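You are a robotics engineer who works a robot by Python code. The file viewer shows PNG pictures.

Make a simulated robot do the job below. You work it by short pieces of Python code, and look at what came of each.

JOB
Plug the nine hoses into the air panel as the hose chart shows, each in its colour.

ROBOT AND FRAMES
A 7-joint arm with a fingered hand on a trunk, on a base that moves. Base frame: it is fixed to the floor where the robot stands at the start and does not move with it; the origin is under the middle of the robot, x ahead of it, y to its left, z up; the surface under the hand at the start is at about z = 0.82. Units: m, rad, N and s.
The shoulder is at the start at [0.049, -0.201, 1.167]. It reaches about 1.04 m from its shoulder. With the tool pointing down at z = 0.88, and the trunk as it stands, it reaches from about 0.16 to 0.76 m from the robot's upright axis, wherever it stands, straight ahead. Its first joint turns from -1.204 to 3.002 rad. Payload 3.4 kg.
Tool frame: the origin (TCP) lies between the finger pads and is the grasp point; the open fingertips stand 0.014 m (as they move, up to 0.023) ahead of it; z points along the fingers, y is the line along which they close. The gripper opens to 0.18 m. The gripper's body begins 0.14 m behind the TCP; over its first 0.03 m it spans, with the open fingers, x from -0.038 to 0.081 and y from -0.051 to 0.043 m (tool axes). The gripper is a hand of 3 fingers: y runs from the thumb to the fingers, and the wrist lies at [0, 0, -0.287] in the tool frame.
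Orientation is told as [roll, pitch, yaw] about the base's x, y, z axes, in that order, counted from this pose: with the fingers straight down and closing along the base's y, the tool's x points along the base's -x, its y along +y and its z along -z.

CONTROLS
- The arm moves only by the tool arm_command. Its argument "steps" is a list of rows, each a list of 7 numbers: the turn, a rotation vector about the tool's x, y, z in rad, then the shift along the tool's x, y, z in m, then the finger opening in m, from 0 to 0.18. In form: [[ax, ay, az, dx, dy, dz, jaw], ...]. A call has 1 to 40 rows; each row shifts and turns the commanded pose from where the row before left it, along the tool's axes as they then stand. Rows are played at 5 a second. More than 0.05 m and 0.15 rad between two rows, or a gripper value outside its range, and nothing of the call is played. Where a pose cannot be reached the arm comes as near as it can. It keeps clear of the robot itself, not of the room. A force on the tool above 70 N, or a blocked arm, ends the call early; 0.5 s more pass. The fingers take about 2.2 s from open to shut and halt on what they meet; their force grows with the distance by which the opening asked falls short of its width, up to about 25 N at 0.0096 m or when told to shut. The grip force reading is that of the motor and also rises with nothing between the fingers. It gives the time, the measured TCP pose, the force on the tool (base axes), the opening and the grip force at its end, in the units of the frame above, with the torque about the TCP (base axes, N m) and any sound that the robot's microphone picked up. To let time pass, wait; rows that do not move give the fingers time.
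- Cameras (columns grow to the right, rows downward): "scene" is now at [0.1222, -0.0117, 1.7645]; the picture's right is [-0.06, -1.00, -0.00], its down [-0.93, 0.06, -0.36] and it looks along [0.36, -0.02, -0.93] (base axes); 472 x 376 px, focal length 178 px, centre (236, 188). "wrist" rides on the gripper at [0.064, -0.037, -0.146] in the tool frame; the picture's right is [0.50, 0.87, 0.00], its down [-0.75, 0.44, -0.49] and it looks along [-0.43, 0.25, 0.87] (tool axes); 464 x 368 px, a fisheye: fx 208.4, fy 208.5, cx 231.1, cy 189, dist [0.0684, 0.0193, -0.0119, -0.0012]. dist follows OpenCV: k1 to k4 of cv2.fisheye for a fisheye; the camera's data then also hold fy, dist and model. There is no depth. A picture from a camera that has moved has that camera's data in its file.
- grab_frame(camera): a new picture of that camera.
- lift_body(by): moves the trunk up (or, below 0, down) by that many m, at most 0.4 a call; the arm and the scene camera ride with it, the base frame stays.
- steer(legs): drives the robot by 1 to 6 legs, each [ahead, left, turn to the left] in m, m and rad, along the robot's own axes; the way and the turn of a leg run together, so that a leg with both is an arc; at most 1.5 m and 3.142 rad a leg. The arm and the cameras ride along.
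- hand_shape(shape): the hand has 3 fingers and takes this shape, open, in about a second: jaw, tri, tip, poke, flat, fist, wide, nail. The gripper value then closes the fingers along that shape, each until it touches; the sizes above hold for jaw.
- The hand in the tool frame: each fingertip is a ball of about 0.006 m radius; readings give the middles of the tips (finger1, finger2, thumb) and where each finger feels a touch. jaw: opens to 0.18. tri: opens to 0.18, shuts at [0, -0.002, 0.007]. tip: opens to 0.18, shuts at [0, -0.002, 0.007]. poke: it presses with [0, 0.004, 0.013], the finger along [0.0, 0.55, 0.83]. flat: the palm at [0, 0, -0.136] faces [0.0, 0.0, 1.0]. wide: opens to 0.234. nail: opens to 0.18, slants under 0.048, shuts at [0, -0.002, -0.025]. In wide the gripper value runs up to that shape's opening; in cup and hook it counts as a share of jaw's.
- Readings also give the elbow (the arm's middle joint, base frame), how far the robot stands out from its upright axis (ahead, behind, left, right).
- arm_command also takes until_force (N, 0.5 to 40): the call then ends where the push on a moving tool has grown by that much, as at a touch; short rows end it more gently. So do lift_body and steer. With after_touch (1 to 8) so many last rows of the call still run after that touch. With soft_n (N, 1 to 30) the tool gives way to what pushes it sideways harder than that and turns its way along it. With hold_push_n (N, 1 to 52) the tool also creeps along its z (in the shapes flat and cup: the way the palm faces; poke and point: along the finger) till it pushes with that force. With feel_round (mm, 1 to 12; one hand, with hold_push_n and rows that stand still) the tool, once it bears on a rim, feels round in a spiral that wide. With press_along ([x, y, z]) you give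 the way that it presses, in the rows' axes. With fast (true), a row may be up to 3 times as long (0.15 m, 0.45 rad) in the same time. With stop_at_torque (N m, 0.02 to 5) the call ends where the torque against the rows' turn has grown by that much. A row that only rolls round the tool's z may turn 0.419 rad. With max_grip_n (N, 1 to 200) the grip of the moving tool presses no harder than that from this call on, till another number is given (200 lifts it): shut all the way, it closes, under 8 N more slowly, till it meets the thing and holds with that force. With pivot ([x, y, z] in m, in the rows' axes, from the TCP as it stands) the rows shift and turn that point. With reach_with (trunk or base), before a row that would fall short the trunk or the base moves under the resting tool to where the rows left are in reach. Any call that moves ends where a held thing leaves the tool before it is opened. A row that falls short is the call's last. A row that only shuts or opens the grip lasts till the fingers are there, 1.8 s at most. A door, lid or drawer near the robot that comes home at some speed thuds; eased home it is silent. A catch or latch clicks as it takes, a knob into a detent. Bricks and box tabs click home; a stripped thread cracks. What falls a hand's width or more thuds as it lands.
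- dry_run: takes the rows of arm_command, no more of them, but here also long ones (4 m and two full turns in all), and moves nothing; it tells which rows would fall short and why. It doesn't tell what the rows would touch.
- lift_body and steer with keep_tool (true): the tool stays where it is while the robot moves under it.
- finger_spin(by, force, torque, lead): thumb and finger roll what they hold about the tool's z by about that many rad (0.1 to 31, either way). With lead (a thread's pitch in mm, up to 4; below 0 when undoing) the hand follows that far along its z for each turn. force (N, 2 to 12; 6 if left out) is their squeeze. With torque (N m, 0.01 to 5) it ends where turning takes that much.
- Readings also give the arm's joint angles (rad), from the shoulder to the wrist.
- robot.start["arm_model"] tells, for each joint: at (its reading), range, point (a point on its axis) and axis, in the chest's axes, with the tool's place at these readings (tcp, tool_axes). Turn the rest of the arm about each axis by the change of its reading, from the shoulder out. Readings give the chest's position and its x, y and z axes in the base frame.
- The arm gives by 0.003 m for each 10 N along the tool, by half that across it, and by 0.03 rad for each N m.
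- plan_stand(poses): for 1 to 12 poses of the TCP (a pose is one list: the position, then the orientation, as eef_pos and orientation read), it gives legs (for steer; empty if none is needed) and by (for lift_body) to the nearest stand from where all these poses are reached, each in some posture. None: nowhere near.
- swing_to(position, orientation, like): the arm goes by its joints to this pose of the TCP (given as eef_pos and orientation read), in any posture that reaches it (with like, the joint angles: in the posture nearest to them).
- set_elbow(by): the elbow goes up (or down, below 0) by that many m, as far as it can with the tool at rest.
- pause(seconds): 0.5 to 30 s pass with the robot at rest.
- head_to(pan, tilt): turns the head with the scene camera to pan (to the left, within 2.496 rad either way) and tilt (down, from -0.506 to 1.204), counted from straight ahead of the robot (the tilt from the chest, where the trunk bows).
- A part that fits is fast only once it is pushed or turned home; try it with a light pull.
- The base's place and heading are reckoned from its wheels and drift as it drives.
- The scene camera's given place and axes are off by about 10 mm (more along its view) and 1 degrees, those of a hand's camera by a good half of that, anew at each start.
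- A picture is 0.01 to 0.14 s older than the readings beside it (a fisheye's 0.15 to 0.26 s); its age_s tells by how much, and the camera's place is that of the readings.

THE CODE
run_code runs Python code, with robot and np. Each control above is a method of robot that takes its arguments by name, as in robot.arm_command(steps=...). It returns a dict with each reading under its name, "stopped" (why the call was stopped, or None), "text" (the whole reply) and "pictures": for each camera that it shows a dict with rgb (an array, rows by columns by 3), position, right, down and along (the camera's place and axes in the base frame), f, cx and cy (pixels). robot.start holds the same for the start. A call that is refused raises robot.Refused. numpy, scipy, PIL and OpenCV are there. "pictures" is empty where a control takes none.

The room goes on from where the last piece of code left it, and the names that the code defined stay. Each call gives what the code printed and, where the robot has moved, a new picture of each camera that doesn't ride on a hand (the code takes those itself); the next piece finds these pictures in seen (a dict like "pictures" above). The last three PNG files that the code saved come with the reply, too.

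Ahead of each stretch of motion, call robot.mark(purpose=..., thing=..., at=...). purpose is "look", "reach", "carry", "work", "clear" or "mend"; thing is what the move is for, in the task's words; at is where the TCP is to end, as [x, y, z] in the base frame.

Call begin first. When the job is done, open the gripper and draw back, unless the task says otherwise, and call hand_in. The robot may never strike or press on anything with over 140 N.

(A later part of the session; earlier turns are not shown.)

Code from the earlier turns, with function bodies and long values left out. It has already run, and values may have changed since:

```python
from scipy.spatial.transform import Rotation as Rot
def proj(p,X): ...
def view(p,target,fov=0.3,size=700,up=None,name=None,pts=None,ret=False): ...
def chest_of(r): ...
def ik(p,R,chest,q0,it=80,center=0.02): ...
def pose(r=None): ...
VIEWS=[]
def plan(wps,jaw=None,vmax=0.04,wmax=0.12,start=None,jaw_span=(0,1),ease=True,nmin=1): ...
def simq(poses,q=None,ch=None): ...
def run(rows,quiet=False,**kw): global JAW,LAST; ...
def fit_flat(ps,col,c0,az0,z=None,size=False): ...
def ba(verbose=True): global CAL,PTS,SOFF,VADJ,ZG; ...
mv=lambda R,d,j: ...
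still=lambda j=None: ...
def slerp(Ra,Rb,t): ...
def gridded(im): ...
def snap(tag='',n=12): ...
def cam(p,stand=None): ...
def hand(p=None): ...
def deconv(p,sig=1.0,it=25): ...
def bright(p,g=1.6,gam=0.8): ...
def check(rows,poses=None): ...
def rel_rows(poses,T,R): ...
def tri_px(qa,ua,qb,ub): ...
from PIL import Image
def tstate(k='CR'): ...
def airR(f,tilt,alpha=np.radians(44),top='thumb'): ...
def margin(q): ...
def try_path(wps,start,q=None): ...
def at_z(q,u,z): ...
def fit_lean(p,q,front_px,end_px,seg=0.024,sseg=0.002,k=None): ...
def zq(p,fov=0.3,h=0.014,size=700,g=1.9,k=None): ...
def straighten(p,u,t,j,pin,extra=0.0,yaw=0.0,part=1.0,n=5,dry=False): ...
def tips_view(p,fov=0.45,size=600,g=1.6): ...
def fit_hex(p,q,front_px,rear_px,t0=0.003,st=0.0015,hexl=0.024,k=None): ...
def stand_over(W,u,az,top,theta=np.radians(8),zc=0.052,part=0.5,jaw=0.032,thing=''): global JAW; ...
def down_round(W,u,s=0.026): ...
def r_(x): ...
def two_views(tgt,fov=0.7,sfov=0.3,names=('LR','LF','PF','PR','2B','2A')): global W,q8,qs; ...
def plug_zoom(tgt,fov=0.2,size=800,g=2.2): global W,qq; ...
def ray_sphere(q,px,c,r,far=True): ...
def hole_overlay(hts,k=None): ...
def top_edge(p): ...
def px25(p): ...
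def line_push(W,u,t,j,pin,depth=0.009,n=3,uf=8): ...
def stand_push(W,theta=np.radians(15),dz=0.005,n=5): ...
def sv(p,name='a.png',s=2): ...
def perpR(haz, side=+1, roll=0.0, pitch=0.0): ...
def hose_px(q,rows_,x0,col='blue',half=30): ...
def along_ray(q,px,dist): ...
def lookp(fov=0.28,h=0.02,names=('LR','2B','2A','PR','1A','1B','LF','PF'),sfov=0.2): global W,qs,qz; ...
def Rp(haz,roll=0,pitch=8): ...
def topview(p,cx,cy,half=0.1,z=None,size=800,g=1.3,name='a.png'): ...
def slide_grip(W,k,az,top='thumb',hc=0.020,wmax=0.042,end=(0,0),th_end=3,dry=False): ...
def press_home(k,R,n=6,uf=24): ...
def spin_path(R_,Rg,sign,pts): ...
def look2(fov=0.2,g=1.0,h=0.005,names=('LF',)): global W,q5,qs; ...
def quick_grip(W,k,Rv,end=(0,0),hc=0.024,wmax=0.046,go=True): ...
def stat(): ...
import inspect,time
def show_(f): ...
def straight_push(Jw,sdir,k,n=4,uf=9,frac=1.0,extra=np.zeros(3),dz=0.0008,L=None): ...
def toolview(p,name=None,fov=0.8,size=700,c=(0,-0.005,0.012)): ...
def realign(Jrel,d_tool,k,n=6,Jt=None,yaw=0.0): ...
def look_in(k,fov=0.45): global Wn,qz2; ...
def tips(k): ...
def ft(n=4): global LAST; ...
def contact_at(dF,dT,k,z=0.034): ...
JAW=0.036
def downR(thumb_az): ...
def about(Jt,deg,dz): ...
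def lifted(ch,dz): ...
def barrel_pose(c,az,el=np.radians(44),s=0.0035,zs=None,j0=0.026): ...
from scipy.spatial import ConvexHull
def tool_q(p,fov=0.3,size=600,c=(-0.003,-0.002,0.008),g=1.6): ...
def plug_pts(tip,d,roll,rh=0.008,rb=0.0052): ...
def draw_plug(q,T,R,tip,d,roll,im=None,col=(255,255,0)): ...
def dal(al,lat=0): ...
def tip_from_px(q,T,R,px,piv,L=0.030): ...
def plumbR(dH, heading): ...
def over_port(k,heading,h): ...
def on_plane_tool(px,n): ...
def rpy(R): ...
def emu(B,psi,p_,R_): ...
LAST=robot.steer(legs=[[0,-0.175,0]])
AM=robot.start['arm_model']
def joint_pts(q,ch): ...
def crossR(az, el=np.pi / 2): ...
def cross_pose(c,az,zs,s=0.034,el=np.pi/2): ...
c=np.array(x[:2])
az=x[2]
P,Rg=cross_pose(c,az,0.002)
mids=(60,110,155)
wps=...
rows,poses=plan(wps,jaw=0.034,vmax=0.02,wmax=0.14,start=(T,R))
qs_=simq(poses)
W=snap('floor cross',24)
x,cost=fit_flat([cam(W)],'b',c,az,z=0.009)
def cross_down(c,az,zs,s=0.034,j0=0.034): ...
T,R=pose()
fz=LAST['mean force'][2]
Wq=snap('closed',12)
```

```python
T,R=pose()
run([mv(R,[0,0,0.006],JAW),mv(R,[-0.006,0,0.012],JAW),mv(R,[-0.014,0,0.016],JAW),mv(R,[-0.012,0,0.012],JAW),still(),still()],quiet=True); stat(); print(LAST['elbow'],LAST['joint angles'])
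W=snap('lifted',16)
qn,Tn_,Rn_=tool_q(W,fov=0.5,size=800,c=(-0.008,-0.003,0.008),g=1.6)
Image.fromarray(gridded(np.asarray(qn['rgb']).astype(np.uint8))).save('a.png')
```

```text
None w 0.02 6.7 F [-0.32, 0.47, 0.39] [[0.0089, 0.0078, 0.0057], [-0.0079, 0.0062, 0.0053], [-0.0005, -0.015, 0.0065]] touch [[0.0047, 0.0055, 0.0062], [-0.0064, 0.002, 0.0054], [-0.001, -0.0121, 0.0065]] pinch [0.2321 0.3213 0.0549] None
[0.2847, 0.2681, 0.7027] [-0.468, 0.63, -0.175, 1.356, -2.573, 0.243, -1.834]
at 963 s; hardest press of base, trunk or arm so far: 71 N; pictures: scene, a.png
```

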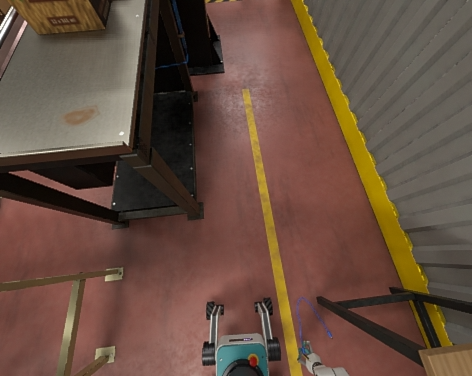

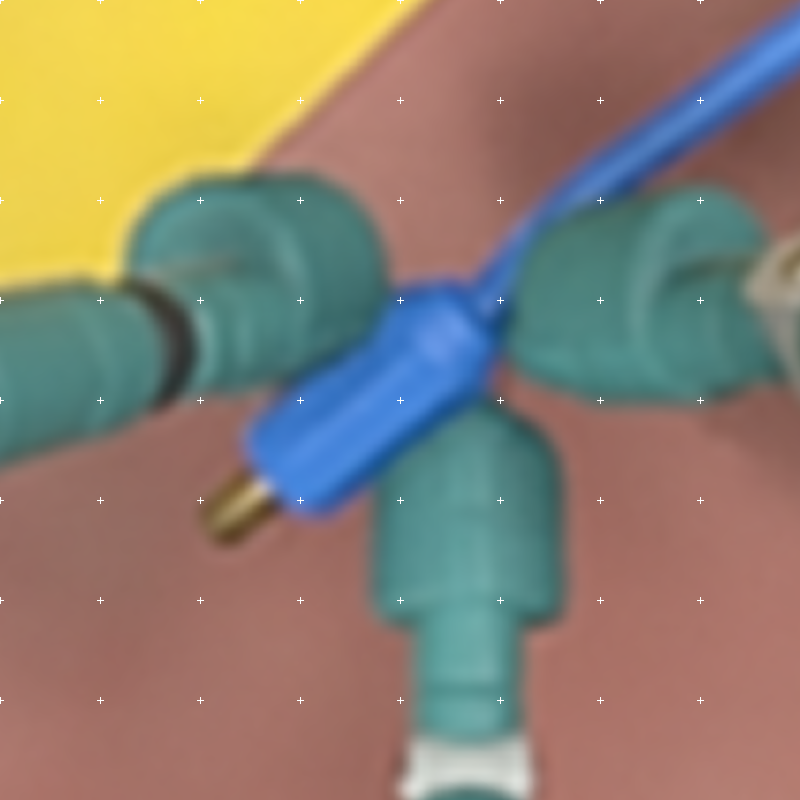

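```python
from scipy.ndimage import gaussian_filter
from scipy.optimize import least_squares
def fit_held(p,col,tip,d,tip_px=None,show=True,zg=0.007,sg=0.031,name='a.png'):
    T,R=hand(p); q=view(bright(cam(p),1.5),T+R@(tip-d*0.02),fov=0.4,size=200,ret=True)
    A=np.asarray(q['rgb']).astype(np.float32); s=A.sum(2)+25
    if col=='b': f=(A[...,2]-np.maximum(A[...,1],A[...,0]))/s; m=np.clip((f-0.0)/0.16,0,1)
    else: f=(np.minimum(A[...,0],A[...,1]*1.15)-A[...,2])/s; m=np.clip((f-0.16)/0.14,0,1)
    C=R.T@(np.array(q['position'])-T); v,u=np.mgrid[0:200,0:200]
    Dr=(u-q['cx'])[...,None]/q['f']*np.array(q['right'])+(v-q['cy'])[...,None]/q['f']*np.array(q['down'])+np.array(q['along']); Dr/=np.linalg.norm(Dr,axis=2,keepdims=True); Dr=Dr@R
    ss=np.array([0.014,0.038,0.043]); rr=np.array([0.0076,0.0076,0.0055])
    def pose_of(x):
        e1=np.cross(d,[0,0,1.0]); e1/=np.linalg.norm(e1); e2=np.cross(d,e1)
        dd=d+x[3]*e1+x[4]*e2; dd/=np.linalg.norm(dd); g=tip-d*sg+x[:3]*0.001
        return g+dd*sg,dd
    def px(X):
        Y=(X@R.T+T-np.array(q['position'])); z=Y@np.array(q['along'])
        return np.c_[q['cx']+q['f']*(Y@np.array(q['right']))/z,q['cy']+q['f']*(Y@np.array(q['down']))/z]
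    b=np.arange(20)*np.pi/10; G2=np.stack([u,v],-1).reshape(-1,2).astype(float)
    def sil(tp,dd):
        e1=np.cross(dd,[0,0,1.0]); e1/=np.linalg.norm(e1); e2=np.cross(dd,e1); ring=np.cos(b)[:,None]*e1+np.sin(b)[:,None]*e2
        U=px(np.vstack([tp-dd*s_+r_*ring for s_,r_ in zip(ss,rr)])); H=ConvexHull(U)
        return (G2@H.equations[:,:2].T+H.equations[:,2]).max(1).reshape(200,200)
    def res(x,w):
        tp,dd=pose_of(x); sd=sil(tp,dd); r=(1/(1+np.exp(np.clip(sd/1.6,-30,30)))-m)[w]*0.12
        g=tp-dd*sg; return np.r_[r,(g[2]-zg)/0.001,x[3]/0.4,x[4]/0.4]
    x=np.zeros(5)
    for it in range(3):
        tp,dd=pose_of(x); sd=sil(tp,dd); J=px((tp-dd*0.046)[None])[0]
        w=(np.abs(sd)<(14 if it==0 else 7))&(np.hypot(u-J[0],v-J[1])>13)
        x=least_squares(res,x,args=(w,),diff_step=None,x_scale=[1,1,1,0.05,0.05],loss='soft_l1',f_scale=0.05).x
    tp,dd=pose_of(x)
    if show:
        qn,Tn_,Rn_=tool_q(p,fov=0.5,size=800,c=tp-dd*0.012,g=1.6)
        Image.fromarray(draw_plug(qn,Tn_,Rn_,tp,dd,0.0,im=np.ascontiguousarray(gridded(np.asarray(qn['rgb']).astype(np.uint8))))).save(name); globals()['qz']=qn
    print('tip',(tp*1000).round(1),'dir',dd.round(3),'az',np.degrees(np.arctan2(dd[1],dd[0])).round(1),'alpha',np.degrees(np.arccos(dd[2])).round(1))
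    return tp,dd
d0=np.array([-np.cos(np.radians(17)),-np.sin(np.radians(17)),0]); t0_=np.array([-0.004,-0.005,0.007])+d0*0.031
fit_held(Wq,'b',t0_,d0,show=False)
tipH,dH=fit_held(W,'b',t0_,d0)
chL=(np.array([0.06+0.025,0.44,1.20]),Rot.from_rotvec([0,0.07,0]).as_matrix())
rs=np.random.default_rng(1); lo,hi=np.array(AM['range']).T
def sols(p_,R_,ch,n=30):
    out=[]
    for i in range(n):
        q,e=ik(p_,R_,ch,lo+(hi-lo)*(0.15+0.7*rs.random(7)),120)
        if e<1e-3 and not any(np.abs(q-o).max()<0.5 for o in out): out.append(q)
    return out
pe,Re=over_port('2A',np.radians(-80),-0.014); print(pe,Re.round(2))
for q in sols(pe,Re,chL):
    P_,A_=joint_pts(q,chL); print(q.round(2),'elbow',P_[3].round(2),'wrist',P_[5].round(2),'fore end',(P_[5]-A_[5]*0.11).round(2))
```

```text
tip [-33.9 -14.8   3.5] dir [-0.952 -0.303 -0.043] az -162.4 alpha 92.5
tip [-35.4 -14.1   7.5] dir [-0.955 -0.297  0.016] az -162.7 alpha 89.1
[0.51502842 0.14110829 0.90556022] [[ 0.3  -0.94  0.17]
 [ 0.04 -0.17 -0.98]
 [ 0.95  0.3  -0.02]]
[ 0.09 -0.14 -0.35  1.66 -1.7  -1.73  2.69] elbow [0.14 0.31 0.82] wrist [0.47 0.42 0.91] fore end [0.48 0.43 0.8 ]
[ 0.04 -0.18 -0.37  2.05  1.34  1.67 -0.81] elbow [0.12 0.32 0.82] wrist [0.47 0.42 0.91] fore end [0.41 0.41 1.01]
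at 963 s; hardest press of base, trunk or arm so far: 71 N; pictures: a.png
```

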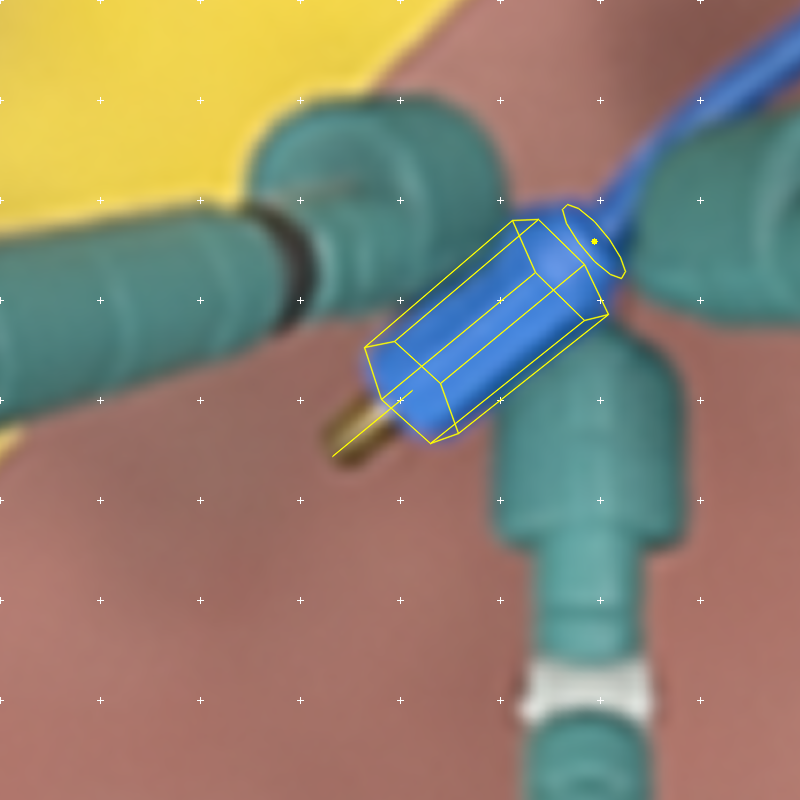

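```python
def chest_at(bx,by,z=1.20,psi=0):
    pit=np.interp(z,[0.9,1.162,1.2485,1.4],[0.578,0.106,0.036,0.0]); ah=np.interp(z,[0.9,1.162,1.2485,1.4],[0.165,0.034,0.014,0.0])
    M=Rot.from_rotvec([0,0,psi]).as_matrix()
    return (np.array([bx,by,z])+M@[ah,0,0],M@Rot.from_rotvec([0,pit,0]).as_matrix())
def fk(q,ch):
    P=np.array(AM['point'],float); A=np.array(AM['axis'],float); at=np.array(AM['at']); P=np.vstack([P,AM['tcp']]); Rt=np.array(AM['tool_axes'],float).T
    for i in range(7):
        M=Rot.from_rotvec(A[i]*(q[i]-at[i])).as_matrix()
        P[i+1:]=P[i]+(P[i+1:]-P[i])@M.T; A[i+1:]=A[i+1:]@M.T; Rt=M@Rt
    return ch[0]+P@ch[1].T, A@ch[1].T, ch[1]@Rt
def ik2(p_,R_,ch,q0,J3=None,it=60):
    q=np.array(q0,float)
    for i in range(it):
        P,A,Rt=fk(q,ch); e=np.r_[p_-P[7],Rot.from_matrix(R_@Rt.T).as_rotvec()*0.3]
        J=np.vstack([np.cross(A,P[7]-P[:7]).T,A.T*0.3])
        if J3 is not None: q[2]=J3; J[:,2]=0
        if np.linalg.norm(e)<2e-4: break
        dq=J.T@np.linalg.solve(J@J.T+1e-4*np.eye(6),e); q=np.clip(q+dq*min(1,0.5/np.abs(dq).max()),lo,hi)
    return q,np.linalg.norm(e)
def postures(p_,R_,ch,J3s=(-2.3,-1.9,-1.5,-1.1),show=True):
    out=[]
    for J3 in J3s:
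        for s in ([1.5,0.3,J3,1.8,-1.3,1.3,0],[1.5,0.3,J3,1.8,1.5,-1.3,0],[1.5,0.3,J3,1.8,-1.3,1.3,2.5],[1.5,0.3,J3,1.8,-1.3,1.3,-2.5],[1.5,0.3,J3,1.8,1.0,1.3,0],[1.5,0.3,J3,1.8,-1.3,-1.3,0],[1.5,0.3,J3,1.8,1.0,1.3,2.5],[1.5,0.3,J3,1.8,1.0,1.3,-2.5]):
            q,e=ik2(p_,R_,ch,s,J3)
            if e<1e-3 and not any(np.abs(q-o).max()<0.2 for o in out):
                out.append(q); P,A,_=fk(q,ch)
                if show: print('  ',q.round(2),'margin',round(min((q-lo).min(),(hi-q).min()),2),'elbow',P[3].round(2),'fore end',(P[5]-A[5]*0.11).round(2))
    return out
for by in (0.45,0.6):
    for hd in (-80,-60):
        pe,Re=over_port('2A',np.radians(hd),-0.014); print(by,hd); postures(pe,Re,chest_at(0.06,by,1.25))
```

```text
0.45 -80
0.45 -60
0.6 -80
0.6 -60
at 963 s; hardest press of base, trunk or arm so far: 71 N; pictures: none, as the robot has not moved
```

```python
P,A,Rt=fk(np.array(LAST['joint angles']),chest_of(LAST)); print(P[7].round(3),LAST['eef_pos'],np.abs(Rt-pose()[1]).max())
def postures(p_,R_,ch,J3s=(-2.4,-2.0,-1.6,-1.2,-0.8),show=True,n=14):
    out=[]
    for J3 in J3s:
        for i in range(n):
            s=lo+(hi-lo)*(0.1+0.8*rs.random(7)); s[0]=rs.uniform(0.3,2.5); s[1]=rs.uniform(-0.2,1.2)
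            q,e=ik2(p_,R_,ch,s,J3,it=40)
            if e<1e-3 and not any(np.abs(q-o).max()<0.2 for o in out):
                out.append(q); P,A,_=fk(q,ch)
                if show: print('  ',q.round(2),'margin',round(min((q-lo).min(),(hi-q).min()),2),'elbow',P[3].round(2),'fore end',(P[5]-A[5]*0.11).round(2))
    return out
for by in (0.6,):
    for hd in (-80,-55):
        pe,Re=over_port('2A',np.radians(hd),-0.014); print(by,hd); postures(pe,Re,chest_at(0.06,by,1.25))
```

```text
[0.233 0.323 0.066] [0.2324, 0.3233, 0.0612] 0.004511467234276829
0.6 -80
0.6 -55
   [ 0.26  1.   -1.2   1.97 -0.75 -1.97 -2.95] margin 0.04 elbow [0.15 0.1  1.03] fore end [0.3  0.35 0.81]
   [ 0.15  0.98 -0.8   2.24  2.33  1.94 -0.22] margin 0.07 elbow [0.14 0.1  1.02] fore end [0.36 0.38 1.02]
at 963 s; hardest press of base, trunk or arm so far: 71 N; pictures: none, as the robot has not moved
```

```python
def good_postures(p_,R_,bx,by,z,psi,J3s=(-2.2,-1.7,-1.2,-0.7,-0.2),n=5):
    ch=chest_at(bx,by,z,psi); out=[]
    for J3 in J3s:
        got=[]
        for i in range(n):
            s=lo+(hi-lo)*(0.1+0.8*rs.random(7)); s[0]=rs.uniform(0.2,2.0); s[1]=rs.uniform(-0.1,1.0); s[3]=1.7; s[5]=1.2*(1 if i%3 else -1)
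            q,e=ik2(p_,R_,ch,s,J3,it=25)
            if e<1e-3 and not any(np.abs(q-o).max()<0.2 for o in got):
                got.append(q); P,A,_=fk(q,ch); fe=P[5]-A[5]*0.11; m=min((q-lo).min(),(hi-q).min()); el=P[3]
                ok=fe[2]>0.895 and (el[0]<0.24 or el[2]>0.98 or el[1]>0.75) and np.hypot(el[0]-bx,el[1]-by)>0.22
                if ok and m>0.15: out.append((round(m,2),q.round(2),el.round(2),fe.round(2)))
    return sorted(out,key=lambda t:-t[0])
t0=time.time()
pe,Re=over_port('2A',np.radians(-78),-0.014)
for (bx,by,psi) in ((0.05,0.5,0),(0.05,0.7,0),(0.05,0.9,0),(0.03,0.65,-0.5),(0.05,0.85,-0.5),(0.05,0.8,-0.9)):
    r=good_postures(pe,Re,bx,by,1.25,psi); print(bx,by,psi,len(r))
    for o in r[:3]: print('    ',*o)
print(time.time()-t0)
```

```text
0.05 0.5 0 0
0.05 0.7 0 1
     0.26 [ 0.02  0.56 -0.2   1.97  2.12  1.74 -0.53] [0.11 0.3  0.92] [0.43 0.42 1.02]
0.05 0.9 0 1
     0.31 [ 0.04  0.99 -0.2   1.65  2.55  1.54 -0.19] [0.11 0.39 1.03] [0.47 0.42 1.02]
0.03 0.65 -0.5 1
     0.41 [ 0.43  0.15 -0.7   1.64  1.96  1.6  -0.57] [0.09 0.35 0.91] [0.43 0.41 1.02]
0.05 0.85 -0.5 3
     0.57 [ 0.41  0.17 -0.2   1.5   1.98  1.08 -0.62] [0.1  0.53 0.91] [0.42 0.41 1.01]
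     0.56 [ 0.61  0.47 -0.7   1.46  2.31  1.41 -0.39] [0.09 0.42 0.97] [0.45 0.42 1.02]
     0.24 [ 0.9   0.6  -1.2   1.41  2.62  1.6  -0.15] [0.12 0.37 1.05] [0.47 0.42 1.02]
0.05 0.8 -0.9 2
     0.46 [ 0.9   0.08 -1.2   1.18  2.4   1.44 -0.27] [0.1  0.42 1.01] [0.46 0.42 1.02]
     0.33 [ 0.62 -0.07 -0.7   1.23  1.99  1.16 -0.49] [0.1  0.5  0.95] [0.44 0.42 1.02]
1.2386431694030762
at 963 s; hardest press of base, trunk or arm so far: 71 N; pictures: none, as the robot has not moved
```

```python
for k,hd,stands in (('PR',-20,((-0.1,0.45,0),(-0.25,0.3,0))),('PR',35,((-0.1,0.05,0),(-0.1,0.25,0),(0.03,0.1,0))),('2B',25,((-0.1,0.2,0),(0.0,0.3,0),(0.03,0.45,0))),('LF',75,((0.08,0.04,0),(0.08,-0.2,0)))):
    pe,Re=over_port(k,np.radians(hd),-0.014)
    for (bx,by,psi) in stands:
        r=good_postures(pe,Re,bx,by,1.25,psi,n=8); print(k,hd,(bx,by,psi),len(r))
        for o in r[:3]: print('    ',*o)
```

```text
PR -20 (-0.1, 0.45, 0) 5
     0.4 [ 0.9   1.36 -1.7   2.12  2.38  1.34  0.29] [ 0.01 -0.12  1.18] [0.21 0.13 1.  ]
     0.39 [ 0.46  1.36 -1.2   2.12  2.36  1.27  0.22] [-0.01 -0.12  1.16] [0.21 0.12 1.01]
     0.39 [ 0.02  1.3  -0.7   2.12  2.33  1.17  0.14] [-0.05 -0.11  1.13] [0.2  0.11 1.01]
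PR -20 (-0.25, 0.3, 0) 4
     0.48 [ 0.11  0.43 -0.2   1.88  2.38  0.72 -0.74] [-0.16 -0.05  0.9 ] [0.17 0.02 1.01]
     0.45 [ 0.37  0.77 -0.7   1.87  2.41  1.06 -0.36] [-0.1  -0.15  0.98] [0.18 0.06 1.02]
     0.35 [ 0.73  0.89 -1.2   1.86  2.51  1.27 -0.12] [-0.04 -0.18  1.06] [0.19 0.09 1.02]
PR 35 (-0.1, 0.05, 0) 5
     0.34 [ 0.13  0.96 -0.7   2.18  2.21  0.27 -0.17] [-0.02 -0.45  1.02] [ 0.22 -0.19  1.02]
     0.33 [-0.24  0.36 -0.2   2.19  1.03 -0.35  0.57] [-0.14 -0.28  0.89] [ 0.18 -0.13  0.98]
     0.32 [ 1.32  0.98 -2.2   2.19  2.01  0.98  0.37] [ 0.15 -0.45  1.17] [ 0.19 -0.14  1.  ]
PR 35 (-0.1, 0.25, 0) 8
     0.72 [ 0.93  1.36 -1.7   1.63 -2.14 -0.78 -1.63] [ 0.02 -0.32  1.18] [ 0.29 -0.29  0.94]
     0.58 [ 0.52  1.35 -1.2   1.65 -2.29 -0.69 -1.55] [-0.01 -0.32  1.16] [ 0.28 -0.28  0.95]
     0.55 [-0.06  1.28 -0.7   1.97  1.05  0.54  1.15] [-0.06 -0.31  1.12] [ 0.16 -0.11  0.92]
PR 35 (0.03, 0.1, 0) 1
     0.34 [-0.51  1.   -0.2   2.11 -2.52 -0.32 -1.8 ] [-0.02 -0.42  1.05] [ 0.29 -0.29  0.92]
2B 25 (-0.1, 0.2, 0) 5
     0.45 [-0.14  0.25 -0.2   2.07  0.67 -0.31  0.83] [-0.1  -0.08  0.88] [0.22 0.05 0.96]
     0.43 [ 0.21  0.9  -0.7   2.08  2.36  0.39 -0.3 ] [-0.   -0.29  1.  ] [ 0.26 -0.04  1.02]
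     0.41 [ 0.98  1.03 -1.7   2.1   2.16  0.85  0.19] [ 0.11 -0.31  1.12] [0.24 0.01 1.01]
2B 25 (0.0, 0.3, 0) 5
     0.25 [ 1.22  1.29 -2.2   2.26  1.84  1.    0.45] [ 0.14 -0.26  1.19] [0.23 0.03 0.99]
     0.25 [ 0.77  1.34 -1.7   2.26  1.81  0.87  0.41] [ 0.11 -0.26  1.16] [0.23 0.02 0.99]
     0.25 [ 0.32  1.33 -1.2   2.26  1.79  0.76  0.38] [ 0.08 -0.26  1.14] [0.23 0.02 1.  ]
2B 25 (0.03, 0.45, 0) 10
     0.82 [ 0.75  1.53 -1.7   1.7  -1.98 -0.96 -1.77] [ 0.09 -0.13  1.21] [ 0.3  -0.14  0.92]
     0.81 [ 0.27  1.53 -1.2   1.7  -2.01 -0.93 -1.76] [ 0.08 -0.13  1.21] [ 0.3  -0.14  0.92]
     0.81 [-0.2   1.51 -0.7   1.7  -2.04 -0.9  -1.75] [ 0.07 -0.13  1.2 ] [ 0.3  -0.14  0.92]
LF 75 (0.08, 0.04, 0) 2
     0.44 [ 0.18  0.85 -0.2   1.57  2.43 -1.18 -0.31] [ 0.18 -0.44  1.  ] [ 0.53 -0.42  1.02]
     0.22 [ 1.44  1.04 -2.2   1.33 -2.64 -1.18 -1.14] [ 0.32 -0.47  1.2 ] [ 0.61 -0.44  0.98]
LF 75 (0.08, -0.2, 0) 4
     0.64 [ 0.39  0.72 -0.7   1.85  2.22 -0.61 -0.16] [ 0.24 -0.63  0.98] [ 0.52 -0.42  1.02]
     0.63 [ 0.12  0.3  -0.2   1.89  1.69 -1.05  0.09] [ 0.17 -0.51  0.89] [ 0.49 -0.41  1.01]
     0.37 [ 1.32  0.8  -2.2   1.86  1.07  0.68  1.24] [ 0.38 -0.65  1.15] [ 0.43 -0.4   0.91]
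at 963 s; hardest press of base, trunk or arm so far: 71 N; pictures: none, as the robot has not moved
```

```python
v1=[v for v in VIEWS if v['tag']=='released'][-1]; v2=[v for v in VIEWS if v['tag']=='floor'][-1]
c1=cam(v1); c2=cam(v2)
qa1=view(bright(deconv(c1,1.0,10),1.7),np.array([0.475,0.16,0.865]),fov=0.65,size=800,up=(1,0,0),ret=True)
qa2=view(bright(deconv(c2,1.0,10),1.7),np.array([0.475,0.16,0.865]),fov=0.5,size=800,up=(1,0,0),ret=True)
Image.fromarray(np.hstack([gridded(np.asarray(q['rgb']).astype(np.uint8)) for q in (qa1,qa2)])).save('a.png')
print(c1['position'],c2['position'],[ (proj(qa1,PTS[k]).round(),proj(qa2,PTS[k]).round()) for k in ('1A','2A')])
```

```text
[0.52036539 0.12684417 1.09234386] [0.39913266 0.23164013 1.21201558] [(array([548., 546.]), array([547., 493.])), (array([530., 173.]), array([521., 203.]))]
at 963 s; hardest press of base, trunk or arm so far: 71 N; pictures: a.png
```

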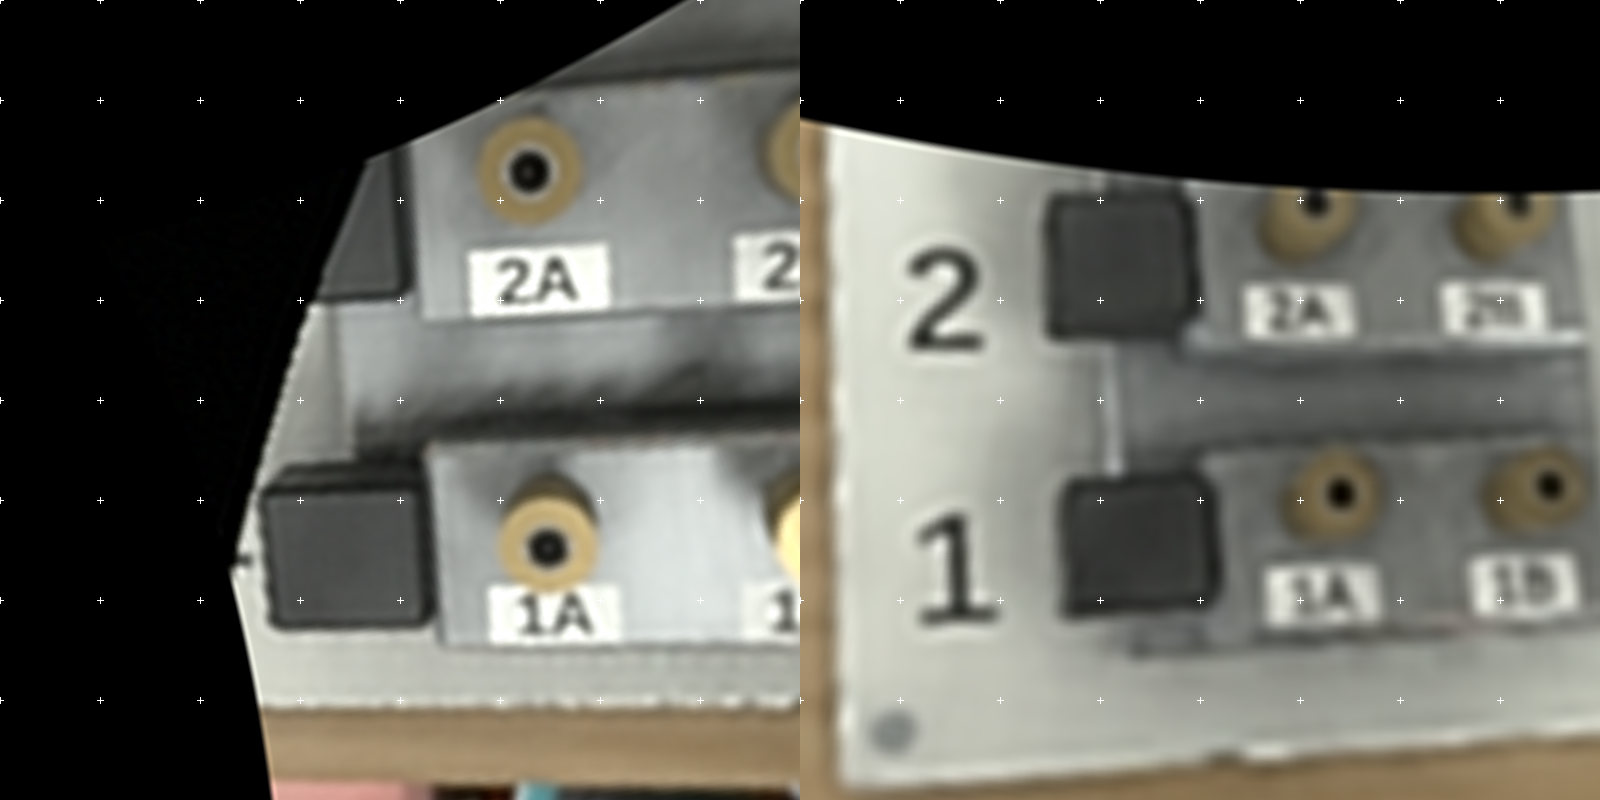

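```python
for n_,u1,u2 in (('sol1 near-left',[275,625],[265,612]),('sol1 far-left',[262,495],[262,483]),('sol1 near-right',[428,620],[412,603]),('sol1 far-right',[420,485],[410,474]),('1A label',[555,616],[523,595]),('2A label',[539,280],[500,312]),('valve1 far-left',[428,445],[402,457]),('valve2 near-left',[422,320],[400,347]),('sol2 near-right',[405,293],[395,333])):
    X,e=tri_px(qa1,u1,qa2,u2); print(n_,X.round(4),round(e,4))
def finger_pts(R_,T_,tips_r=(11.8,10.0,15.0)):
    out=[]
    for a_,r_ in zip((30,150,270),tips_r):
        u=np.array([np.cos(np.radians(a_)),np.sin(np.radians(a_)),0])
        for f in np.linspace(0,1,8):
            out.append((a_,f,T_+R_@(u*(r_+(58-r_)*f)*0.001+np.array([0,0,0.006-0.070*f]))))
    return out
pe,Re=over_port('2A',np.radians(-78),-0.014)
for a_,f,X in finger_pts(Re,pe):
    if a_!=30: print(a_,round(f,2),X.round(3))
```

```text
sol1 near-left [0.4253 0.1887 0.86  ] 0.0028
sol1 far-left [0.4543 0.1903 0.8617] 0.0025
sol1 near-right [0.4282 0.1555 0.8605] 0.0018
sol1 far-right [0.4577 0.1567 0.8631] 0.0013
1A label [0.4306 0.1293 0.8608] 0.0016
2A label [0.4988 0.1338 0.8592] 0.0009
valve1 far-left [0.4635 0.1564 0.8525] 0.0013
valve2 near-left [0.49   0.1574 0.8545] 0.0011
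sol2 near-right [0.4944 0.1598 0.8545] 0.002
150 0.0 [0.509 0.134 0.899]
150 0.14 [0.502 0.142 0.894]
150 0.29 [0.495 0.151 0.89 ]
150 0.43 [0.488 0.16  0.885]
150 0.57 [0.481 0.169 0.881]
150 0.71 [0.474 0.178 0.876]
150 0.86 [0.467 0.186 0.872]
150 1.0 [0.46  0.195 0.867]
270 0.0 [0.53  0.138 0.901]
270 0.14 [0.534 0.149 0.899]
270 0.29 [0.537 0.16  0.898]
270 0.43 [0.541 0.171 0.896]
270 0.57 [0.545 0.182 0.894]
270 0.71 [0.548 0.193 0.893]
270 0.86 [0.552 0.204 0.891]
270 1.0 [0.556 0.215 0.889]
at 963 s; hardest press of base, trunk or arm so far: 71 N; pictures: none, as the robot has not moved
```

```python
pe,Re=over_port('2A',np.radians(-88),-0.014)
for (bx,by,psi) in ((0.03,0.66,-0.5),(0.04,0.72,-0.5),(0.04,0.78,-0.4),(0.05,0.72,-0.7)):
    r=good_postures(pe,Re,bx,by,1.25,psi,J3s=(-1.0,-0.6,-0.2),n=8); print(bx,by,psi,len(r))
    for o in r[:3]: print('    ',*o)
chS=chest_at(0.04,0.72,1.25,-0.5)
q=np.array([0.45,0.3,-0.6,1.6,2.1,1.5,-0.5])
for p_,hd in ((pe,-88),(pe+[0,0.02,0.08],-88),(np.array([0.6,0.25,1.1]),-70),(np.array([0.66,0.3,1.28]),-50),(np.array([0.66,0.31,1.38]),-45)):
    q,e=ik2(np.array(p_),plumbR(dH,np.radians(hd)),chS,q); print(np.round(p_,2),q.round(2),round(e,4),fk(q,chS)[0][3].round(2))
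qC=q.copy()
```

```text
0.03 0.66 -0.5 1
     0.35 [ 0.49  0.   -0.6   1.45  1.83  1.65 -0.55] [0.14 0.39 0.92] [0.48 0.43 1.02]
0.04 0.72 -0.5 2
     0.38 [ 0.53  0.12 -0.6   1.45  1.95  1.63 -0.52] [0.14 0.41 0.93] [0.48 0.43 1.02]
     0.23 [ 0.39 -0.18 -0.2   1.46  1.58  1.28 -0.6 ] [0.15 0.52 0.91] [0.47 0.43 1.02]
0.04 0.78 -0.4 3
     0.47 [ 0.42  0.07 -0.2   1.48  1.8   1.35 -0.59] [0.14 0.5  0.91] [0.47 0.43 1.02]
     0.35 [ 0.57  0.34 -0.6   1.45  2.14  1.66 -0.46] [0.14 0.4  0.95] [0.49 0.43 1.02]
     0.16 [ 0.79  0.49 -1.    1.4   2.47  1.85 -0.27] [0.16 0.34 1.01] [0.51 0.43 1.02]
0.05 0.72 -0.7 2
     0.3 [ 0.53 -0.1  -0.6   1.33  1.82  1.47 -0.52] [0.14 0.46 0.93] [0.48 0.43 1.02]
     0.27 [ 0.75  0.08 -1.    1.29  2.21  1.74 -0.38] [0.15 0.37 0.97] [0.5  0.43 1.02]
[0.52 0.14 0.91] [ 0.54  0.14 -0.63  1.45  1.98  1.65 -0.51] 0.0002 [0.14 0.4  0.93]
[0.52 0.16 0.99] [ 0.57  0.15 -0.63  1.64  1.98  1.73 -0.72] 0.0002 [0.15 0.39 0.94]
[0.6  0.25 1.1 ] [ 0.68  0.09 -0.67  1.84  2.12  1.64 -0.97] 0.0 [0.19 0.4  0.96]
[0.66 0.3  1.28] [ 0.92  0.03 -0.52  1.95  2.52  1.54 -1.32] 0.0 [0.25 0.39 1.03]
[0.66 0.31 1.38] [ 1.09 -0.01 -0.41  1.93  2.67  1.59 -1.47] 0.0 [0.29 0.38 1.09]
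at 963 s; hardest press of base, trunk or arm so far: 71 N; pictures: none, as the robot has not moved
```

```python
robot.mark(purpose='carry',thing='blue hose from the floor back to the bench',at=[0.66,0.31,1.36])
LAST=robot.steer(legs=[[0,0.16,0]]); stat(); print(LAST['robot x, y, heading'],LAST['eef_pos'],LAST['elbow'])
if not LAST['stopped']:
    LAST=robot.lift_body(by=0.35); stat(); print(LAST['eef_pos'],LAST['elbow'],LAST['joint angles'],LAST['chest position'])
    W=snap('rise',6); Image.fromarray(np.clip(bright(W,1.5)['rgb'],0,255).astype(np.uint8)).resize((928,736),Image.LANCZOS).save('a.png')
```

```text
None w 0.0202 7.1 F [-0.2, -0.9, -0.1] [[0.0083, 0.0082, 0.0064], [-0.0079, 0.0062, 0.0053], [-0.0005, -0.015, 0.0065]] touch [[0.0049, 0.0065, 0.0064], [-0.0064, 0.002, 0.006], [-0.0018, -0.0118, 0.0061]] pinch [0.075  0.3159 0.0541] None
[-0.2962, 0.3282, 1.609] [0.0753, 0.3179, 0.0604] [0.1285, 0.2626, 0.7005]
None w 0.0202 6.8 F [-0.9, 0.5, 0.2] [[0.0083, 0.0082, 0.0064], [-0.0079, 0.0062, 0.0053], [-0.0005, -0.015, 0.0065]] touch [[0.0048, 0.0058, 0.0061], [-0.0065, 0.0021, 0.0069], [-0.0006, -0.0114, 0.0057]] pinch [0.0757 0.316  0.4038] None
[0.076, 0.3179, 0.4101] [0.1736, 0.1946, 1.0234] [-0.737, 0.791, -0.342, 1.47, -2.621, 0.504, -1.56] [-0.2932, 0.3344, 1.2457]
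at 970 s; hardest press of base, trunk or arm so far: 71 N; pictures: scene, a.png
```

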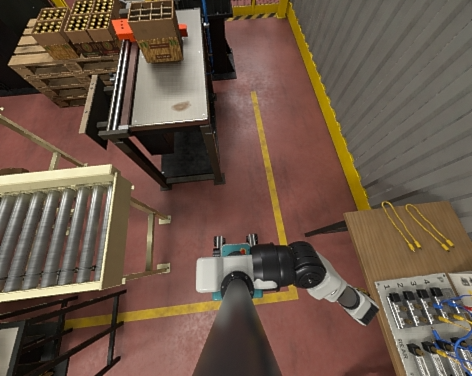

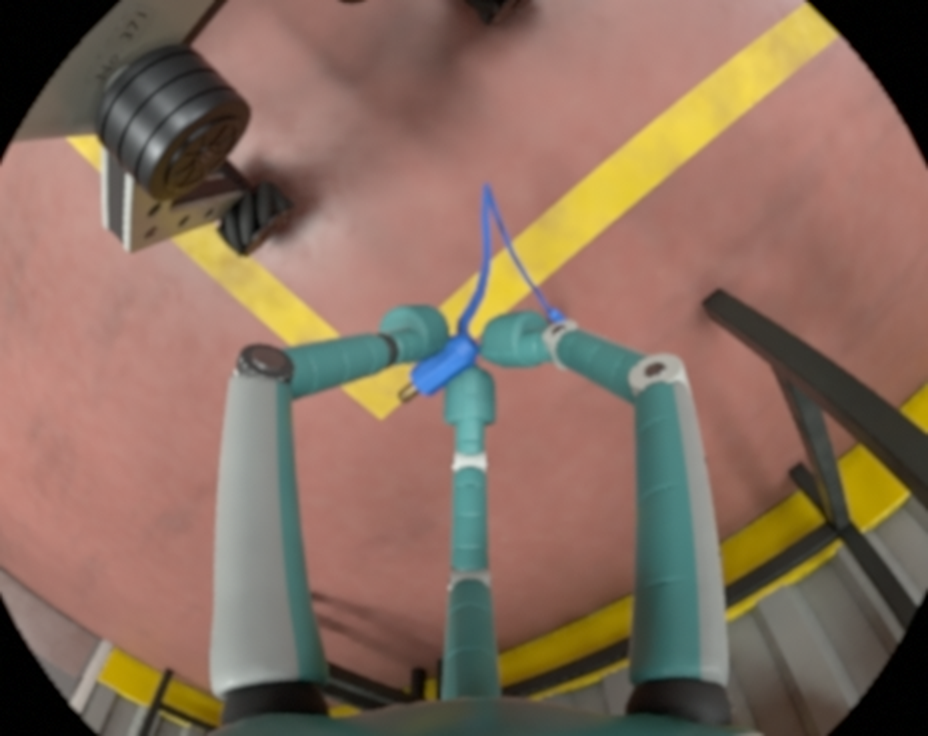

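```python
ch=chest_of(LAST); q0=np.array(LAST['joint angles'])
qC=np.array([0.95,0.1,-0.4,2.0,2.55,1.45,-1.35])
def show_path(qa_,qb_,n=6):
    for f in np.linspace(0,1,n):
        P,A,Rt=fk(qa_+(qb_-qa_)*f,ch); print(round(f,1),'tcp',P[7].round(2),'z',Rt[:,2].round(2),'pin',(Rt@dH).round(2),'elbow',P[3].round(2))
q2=np.array([-0.45,0.55,-0.3,1.45,2.5,0.1,-1.4])
show_path(q0,q2); print(); show_path(q2,qC)
```

```text
0.0 tcp [0.07 0.32 0.41] z [ 0.    0.01 -1.  ] pin [ 0.08 -1.   -0.02] elbow [0.17 0.19 1.02]
0.2 tcp [-0.06  0.45  0.47] z [-0.44  0.18 -0.88] pin [-0.74 -0.63  0.23] elbow [0.16 0.2  1.01]
0.4 tcp [-0.03  0.61  0.53] z [-0.5   0.56 -0.66] pin [-0.7   0.2   0.68] elbow [0.15 0.21 0.99]
0.6 tcp [0.07 0.66 0.52] z [-0.26  0.78 -0.56] pin [0.19 0.63 0.75] elbow [0.13 0.21 0.97]
0.8 tcp [0.08 0.64 0.46] z [-0.08  0.77 -0.64] pin [0.95 0.26 0.17] elbow [0.12 0.22 0.95]
1.0 tcp [-0.01  0.63  0.43] z [-0.12  0.71 -0.7 ] pin [ 0.7  -0.42 -0.57] elbow [0.1  0.24 0.94]

0.0 tcp [-0.01  0.63  0.43] z [-0.12  0.71 -0.7 ] pin [ 0.7  -0.42 -0.57] elbow [0.1  0.24 0.94]
0.2 tcp [-0.05  0.85  0.55] z [ 0.02  0.87 -0.49] pin [ 0.62 -0.39 -0.68] elbow [0.06 0.32 0.9 ]
0.4 tcp [-0.08  1.01  0.73] z [ 0.16  0.95 -0.29] pin [ 0.5  -0.31 -0.81] elbow [0.03 0.42 0.89]
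0.6 tcp [-0.12  1.1   0.94] z [ 0.27  0.96 -0.11] pin [ 0.35 -0.19 -0.92] elbow [-0.01  0.52  0.91]
0.8 tcp [-0.15  1.12  1.16] z [0.34 0.94 0.01] pin [ 0.17 -0.03 -0.98] elbow [-0.05  0.61  0.96]
1.0 tcp [-0.18  1.07  1.34] z [0.37 0.92 0.1 ] pin [-0.01  0.13 -0.99] elbow [-0.08  0.68  1.04]
at 970 s; hardest press of base, trunk or arm so far: 71 N; pictures: none, as the robot has not moved
```

```python
for q2 in (np.array([-0.4,0.95,-0.45,1.6,2.5,-0.25,-1.4]),np.array([-0.3,1.0,-0.7,1.55,2.5,-0.1,-1.4])):
    show_path(q0,q2); print(); show_path(q2,qC); print('----')
```

```text
0.0 tcp [0.07 0.32 0.41] z [ 0.    0.01 -1.  ] pin [ 0.08 -1.   -0.02] elbow [0.17 0.19 1.02]
0.2 tcp [-0.03  0.47  0.48] z [-0.4   0.22 -0.89] pin [-0.72 -0.67  0.14] elbow [0.18 0.22 1.02]
0.4 tcp [0.02 0.63 0.54] z [-0.42  0.53 -0.74] pin [-0.82  0.14  0.55] elbow [0.19 0.24 1.02]
0.6 tcp [0.11 0.67 0.53] z [-0.28  0.63 -0.73] pin [-0.09  0.75  0.66] elbow [0.2  0.26 1.02]
0.8 tcp [0.09 0.64 0.49] z [-0.32  0.56 -0.77] pin [0.74 0.66 0.15] elbow [0.2  0.28 1.02]
1.0 tcp [-0.02  0.65  0.53] z [-0.53  0.58 -0.62] pin [ 0.78  0.08 -0.62] elbow [0.21 0.3  1.02]

0.0 tcp [-0.02  0.65  0.53] z [-0.53  0.58 -0.62] pin [ 0.78  0.08 -0.62] elbow [0.21 0.3  1.02]
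0.2 tcp [-0.06  0.87  0.64] z [-0.32  0.86 -0.38] pin [ 0.78  0.03 -0.63] elbow [0.16 0.35 0.96]
0.4 tcp [-0.09  1.02  0.81] z [-0.09  0.99 -0.13] pin [ 0.69 -0.02 -0.73] elbow [0.11 0.43 0.93]
0.6 tcp [-0.11  1.11  1.  ] z [0.14 0.99 0.05] pin [ 0.51 -0.01 -0.86] elbow [0.05 0.52 0.93]
0.8 tcp [-0.14  1.12  1.19] z [0.3  0.95 0.12] pin [ 0.26  0.05 -0.96] elbow [-0.02  0.61  0.96]
1.0 tcp [-0.18  1.07  1.34] z [0.37 0.92 0.1 ] pin [-0.01  0.13 -0.99] elbow [-0.08  0.68  1.04]
----
0.0 tcp [0.07 0.32 0.41] z [ 0.    0.01 -1.  ] pin [ 0.08 -1.   -0.02] elbow [0.17 0.19 1.02]
0.2 tcp [-0.05  0.45  0.47] z [-0.42  0.16 -0.89] pin [-0.69 -0.7   0.19] elbow [0.18 0.22 1.02]
0.4 tcp [-0.02  0.6   0.53] z [-0.51  0.45 -0.74] pin [-0.8   0.1   0.59] elbow [0.19 0.25 1.02]
0.6 tcp [0.07 0.65 0.51] z [-0.37  0.59 -0.71] pin [-0.13  0.74  0.66] elbow [0.2  0.27 1.02]
0.8 tcp [0.09 0.62 0.47] z [-0.32  0.54 -0.78] pin [0.7  0.7  0.18] elbow [0.21 0.3  1.02]
1.0 tcp [0.01 0.59 0.48] z [-0.44  0.49 -0.75] pin [ 0.86  0.04 -0.5 ] elbow [0.22 0.32 1.02]

0.0 tcp [0.01 0.59 0.48] z [-0.44  0.49 -0.75] pin [ 0.86  0.04 -0.5 ] elbow [0.22 0.32 1.02]
0.2 tcp [-0.06  0.84  0.58] z [-0.29  0.82 -0.5 ] pin [ 0.84 -0.01 -0.55] elbow [0.17 0.37 0.97]
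0.4 tcp [-0.11  1.01  0.77] z [-0.09  0.97 -0.21] pin [ 0.74 -0.06 -0.67] elbow [0.11 0.44 0.93]
0.6 tcp [-0.13  1.1   0.98] z [0.12 0.99 0.01] pin [ 0.55 -0.04 -0.83] elbow [0.05 0.53 0.93]
0.8 tcp [-0.15  1.12  1.18] z [0.29 0.95 0.11] pin [ 0.29  0.04 -0.96] elbow [-0.01  0.61  0.97]
1.0 tcp [-0.18  1.07  1.34] z [0.37 0.92 0.1 ] pin [-0.01  0.13 -0.99] elbow [-0.08  0.68  1.04]
----
at 970 s; hardest press of base, trunk or arm so far: 71 N; pictures: none, as the robot has not moved
```

```python
def swing(q):
    global LAST
    P,A,Rt=fk(np.array(q),chest_of(LAST))
    LAST=robot.swing_to(position=P[7].tolist(),orientation=rpy(Rt),like=[float(v) for v in q]); stat(); print(LAST['eef_pos'],LAST['joint angles'],LAST['clock'])
    return not LAST['stopped'] and LAST['gripper_width']>0.016
q2=np.array([-0.28,0.95,-0.45,1.6,2.5,-0.35,-1.4])
ok=swing(q2)
W=snap('rise',3); Image.fromarray(np.clip(bright(W,1.5)['rgb'],0,255).astype(np.uint8)).resize((928,736),Image.LANCZOS).save('a.png')
```

```text
Traceback (most recent call last):
  File "code492", line 7, in <module>
    ok=swing(q2)
  File "code492", line 4, in swing
    LAST=robot.swing_to(position=P[7].tolist(),orientation=rpy(Rt),like=[float(v) for v in q]); stat(); print(LAST['eef_pos'],LAST['joint angles'],LAST['clock'])
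Refused: it found no way there; nothing moved
at 970 s; hardest press of base, trunk or arm so far: 71 N; pictures: scene
```

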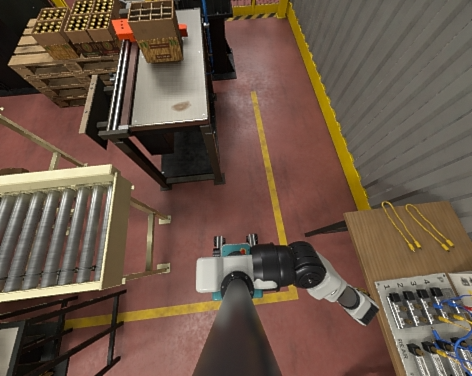

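```python
def rows_from_q(qs,dmax=0.04,wmax=0.13):
    ch=chest_of(LAST); T,R=pose(); P0,_,R0_=fk(qs[0],ch); dT=T-P0[7]; dR=R@R0_.T
    fine=[]
    for a,b in zip(qs[:-1],qs[1:]):
        for f in np.linspace(0,1,121)[1:]:
            P,_,Rt=fk(a+(b-a)*f,ch); fine.append((P[7]+dT,dR@Rt))
    poses=[]; Tp,Rp=T,R
    for i,(p_,R_) in enumerate(fine):
        s=min(1,0.4+0.3*len(poses))
        if np.linalg.norm(p_-Tp)>dmax*s*0.9 or np.linalg.norm(Rot.from_matrix(Rp.T@R_).as_rotvec())>wmax*s*0.85 or i==len(fine)-1:
            poses.append((p_,R_)); Tp,Rp=p_,R_
    return rel_rows(poses,T,R),poses
qa_=np.array([-0.72,0.95,-0.4,1.45,-1.3,0.35,-1.6]); qb_=np.array([-0.6,0.95,-0.45,1.35,0.6,0.3,-1.5]); q2=np.array([-0.25,0.85,-0.45,1.5,2.3,0.35,-1.4])
for a,b in ((q0,qa_),(qa_,qb_),(qb_,q2)): show_path(a,b,4)
rows,poses=rows_from_q([q0,qa_,qb_,q2]); print(len(rows),np.abs(np.array(rows)[:,:3]).max())
print(robot.dry_run(steps=[list(map(float,r)) for r in rows[:40]])['text'])
```

```text
0.0 tcp [0.07 0.32 0.41] z [ 0.    0.01 -1.  ] pin [ 0.08 -1.   -0.02] elbow [0.17 0.19 1.02]
0.3 tcp [0.04 0.34 0.43] z [-0.17 -0.   -0.99] pin [-0.26 -0.97  0.03] elbow [0.19 0.21 1.03]
0.7 tcp [0.02 0.39 0.46] z [-0.3   0.05 -0.95] pin [-0.56 -0.82  0.12] elbow [0.2  0.22 1.04]
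1.0 tcp [0.03 0.44 0.48] z [-0.38  0.15 -0.91] pin [-0.79 -0.57  0.22] elbow [0.21 0.23 1.05]
0.0 tcp [0.03 0.44 0.48] z [-0.38  0.15 -0.91] pin [-0.79 -0.57  0.22] elbow [0.21 0.23 1.05]
0.3 tcp [0.06 0.52 0.51] z [-0.44  0.33 -0.84] pin [-0.89 -0.01  0.45] elbow [0.21 0.24 1.05]
0.7 tcp [0.13 0.58 0.51] z [-0.37  0.52 -0.77] pin [-0.6   0.51  0.61] elbow [0.21 0.24 1.04]
1.0 tcp [0.21 0.6  0.51] z [-0.21  0.64 -0.74] pin [-0.04  0.76  0.65] elbow [0.21 0.25 1.04]
0.0 tcp [0.21 0.6  0.51] z [-0.21  0.64 -0.74] pin [-0.04  0.76  0.65] elbow [0.21 0.25 1.04]
0.3 tcp [0.22 0.68 0.52] z [-0.09  0.78 -0.62] pin [0.56 0.57 0.61] elbow [0.2  0.27 1.02]
0.7 tcp [0.2  0.73 0.53] z [ 0.03  0.83 -0.56] pin [0.94 0.19 0.29] elbow [0.19 0.29 1.  ]
1.0 tcp [0.15 0.78 0.53] z [ 0.08  0.82 -0.57] pin [ 0.96 -0.21 -0.19] elbow [0.18 0.32 0.98]
45 0.12510412890572944
every row is in reach
fingertips at the last pose, as now bent (base frame): [[0.187, 0.744, 0.522], [0.201, 0.747, 0.529], [0.206, 0.736, 0.51]]
at 970 s; hardest press of base, trunk or arm so far: 71 N; pictures: scene
```

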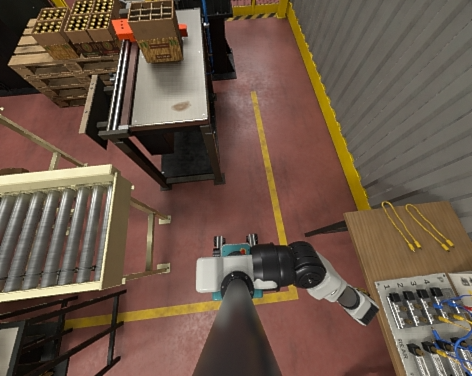

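```python
def reach_x(qs):
    out=[]
    for a,b in zip(qs[:-1],qs[1:]):
        for f in (0.33,0.66,1.0):
            P,A,Rt=fk(a+(b-a)*f,ch); fe=P[5]-A[5]*0.11
            out.append(np.r_[P[7],P[5],fe,Rt[2,2]].round(2))
    print(np.array(out))
qa_=np.array([-0.45,0.72,-0.35,1.35,-1.3,0.35,-1.6]); qb_=np.array([-0.2,0.6,-0.35,1.2,0.6,0.3,-1.5]); q2=np.array([0.0,0.5,-0.35,1.35,2.3,0.35,-1.4])
reach_x([q0,qa_,qb_,q2,qC])
```

```text
[[ 0.01  0.41  0.42  0.07  0.38  0.7   0.18  0.38  0.68 -0.98]
 [-0.02  0.51  0.45  0.07  0.44  0.71  0.17  0.4   0.67 -0.91]
 [-0.02  0.63  0.49  0.09  0.5   0.72  0.15  0.44  0.65 -0.8 ]
 [ 0.01  0.73  0.53  0.13  0.55  0.72  0.12  0.46  0.64 -0.64]
 [ 0.07  0.8   0.56  0.16  0.57  0.7   0.08  0.51  0.65 -0.5 ]
 [ 0.14  0.83  0.55  0.17  0.58  0.67  0.06  0.56  0.67 -0.42]
 [ 0.14  0.87  0.56  0.13  0.6   0.66  0.03  0.62  0.71 -0.34]
 [ 0.11  0.9   0.55  0.07  0.63  0.66  0.02  0.67  0.75 -0.35]
 [ 0.04  0.92  0.56  0.01  0.67  0.68  0.02  0.71  0.78 -0.43]
 [-0.04  1.1   0.82 -0.12  0.83  0.86 -0.08  0.83  0.96 -0.14]
 [-0.11  1.14  1.1  -0.22  0.88  1.09 -0.15  0.85  1.17  0.02]
 [-0.18  1.07  1.34 -0.28  0.81  1.32 -0.19  0.76  1.37  0.1 ]]
at 970 s; hardest press of base, trunk or arm so far: 71 N; pictures: none, as the robot has not moved
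```

```python
qa_=np.array([-0.5,0.78,-0.35,1.4,-1.3,0.4,-1.6]); qb_=np.array([-0.35,0.68,-0.35,1.2,0.6,0.35,-1.5]); q2=np.array([-0.1,0.55,-0.35,1.35,2.3,0.4,-1.4])
rows,poses=rows_from_q([q0,qa_,qb_]); print(len(rows))
if check(rows):
    for i in range(0,len(rows),9):
        run(rows[i:i+9],quiet=True); print(LAST['stopped'],LAST['joint angles'],LAST['gripper_width'],LAST['fingertips'][0])
        if LAST['stopped']: break
```

```text
29
29 every row is in reach
None [-0.56, 0.771, -0.333, 1.417, -1.663, 0.442, -1.574] 0.0202 [0.0083, 0.0082, 0.0064]
None [-0.459, 0.572, -0.079, 1.269, -1.066, 0.555, -1.314] 0.0201 [0.0083, 0.0082, 0.0064]
None [-0.337, 0.415, 0.098, 1.026, -0.649, 0.524, -0.864] 0.0201 [0.0083, 0.0082, 0.0064]
None [-0.309, 0.391, 0.126, 0.967, -0.569, 0.515, -0.764] 0.0201 [0.0083, 0.0082, 0.0064]
at 979 s; hardest press of base, trunk or arm so far: 71 N; pictures: scene
```

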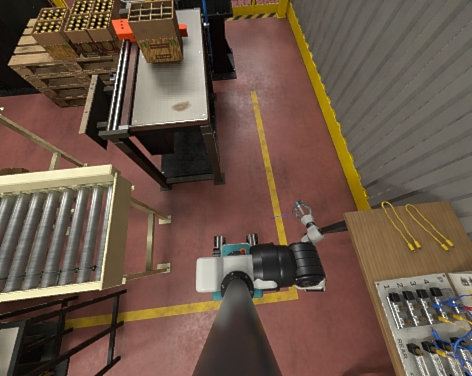

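```python
q0=np.array(LAST['joint angles']); ch=chest_of(LAST)
qb_=np.array([-0.3,0.6,-0.3,1.0,1.0,0.45,-0.9]); q2=np.array([0.0,0.5,-0.45,1.3,2.3,0.7,-1.0])
reach_x([q0,qb_,q2,qC])
for q in (q2,qC):
    P,A,Rt=fk(q,ch); print(P[7].round(3),np.round(rpy(Rt),2))
```

```text
[[ 0.22  0.75  0.53  0.22  0.49  0.65  0.13  0.47  0.61 -0.43]
 [ 0.25  0.73  0.52  0.23  0.48  0.64  0.12  0.48  0.62 -0.42]
 [ 0.28  0.69  0.48  0.22  0.45  0.62  0.12  0.48  0.63 -0.49]
 [ 0.25  0.76  0.5   0.16  0.51  0.61  0.08  0.56  0.66 -0.38]
 [ 0.19  0.82  0.51  0.08  0.58  0.62  0.04  0.63  0.7  -0.38]
 [ 0.11  0.86  0.51 -0.01  0.64  0.65 -0.    0.7   0.75 -0.49]
 [-0.01  1.06  0.77 -0.13  0.82  0.84 -0.1   0.83  0.94 -0.25]
 [-0.1   1.13  1.06 -0.23  0.87  1.08 -0.16  0.85  1.17 -0.07]
 [-0.18  1.07  1.35 -0.28  0.81  1.32 -0.19  0.76  1.37  0.1 ]]
[0.108 0.861 0.513] [ 1.02  0.36 -0.7 ]
[-0.177  1.071  1.345] [1.97 1.31 0.  ]
at 979 s; hardest press of base, trunk or arm so far: 71 N; pictures: none, as the robot has not moved
```

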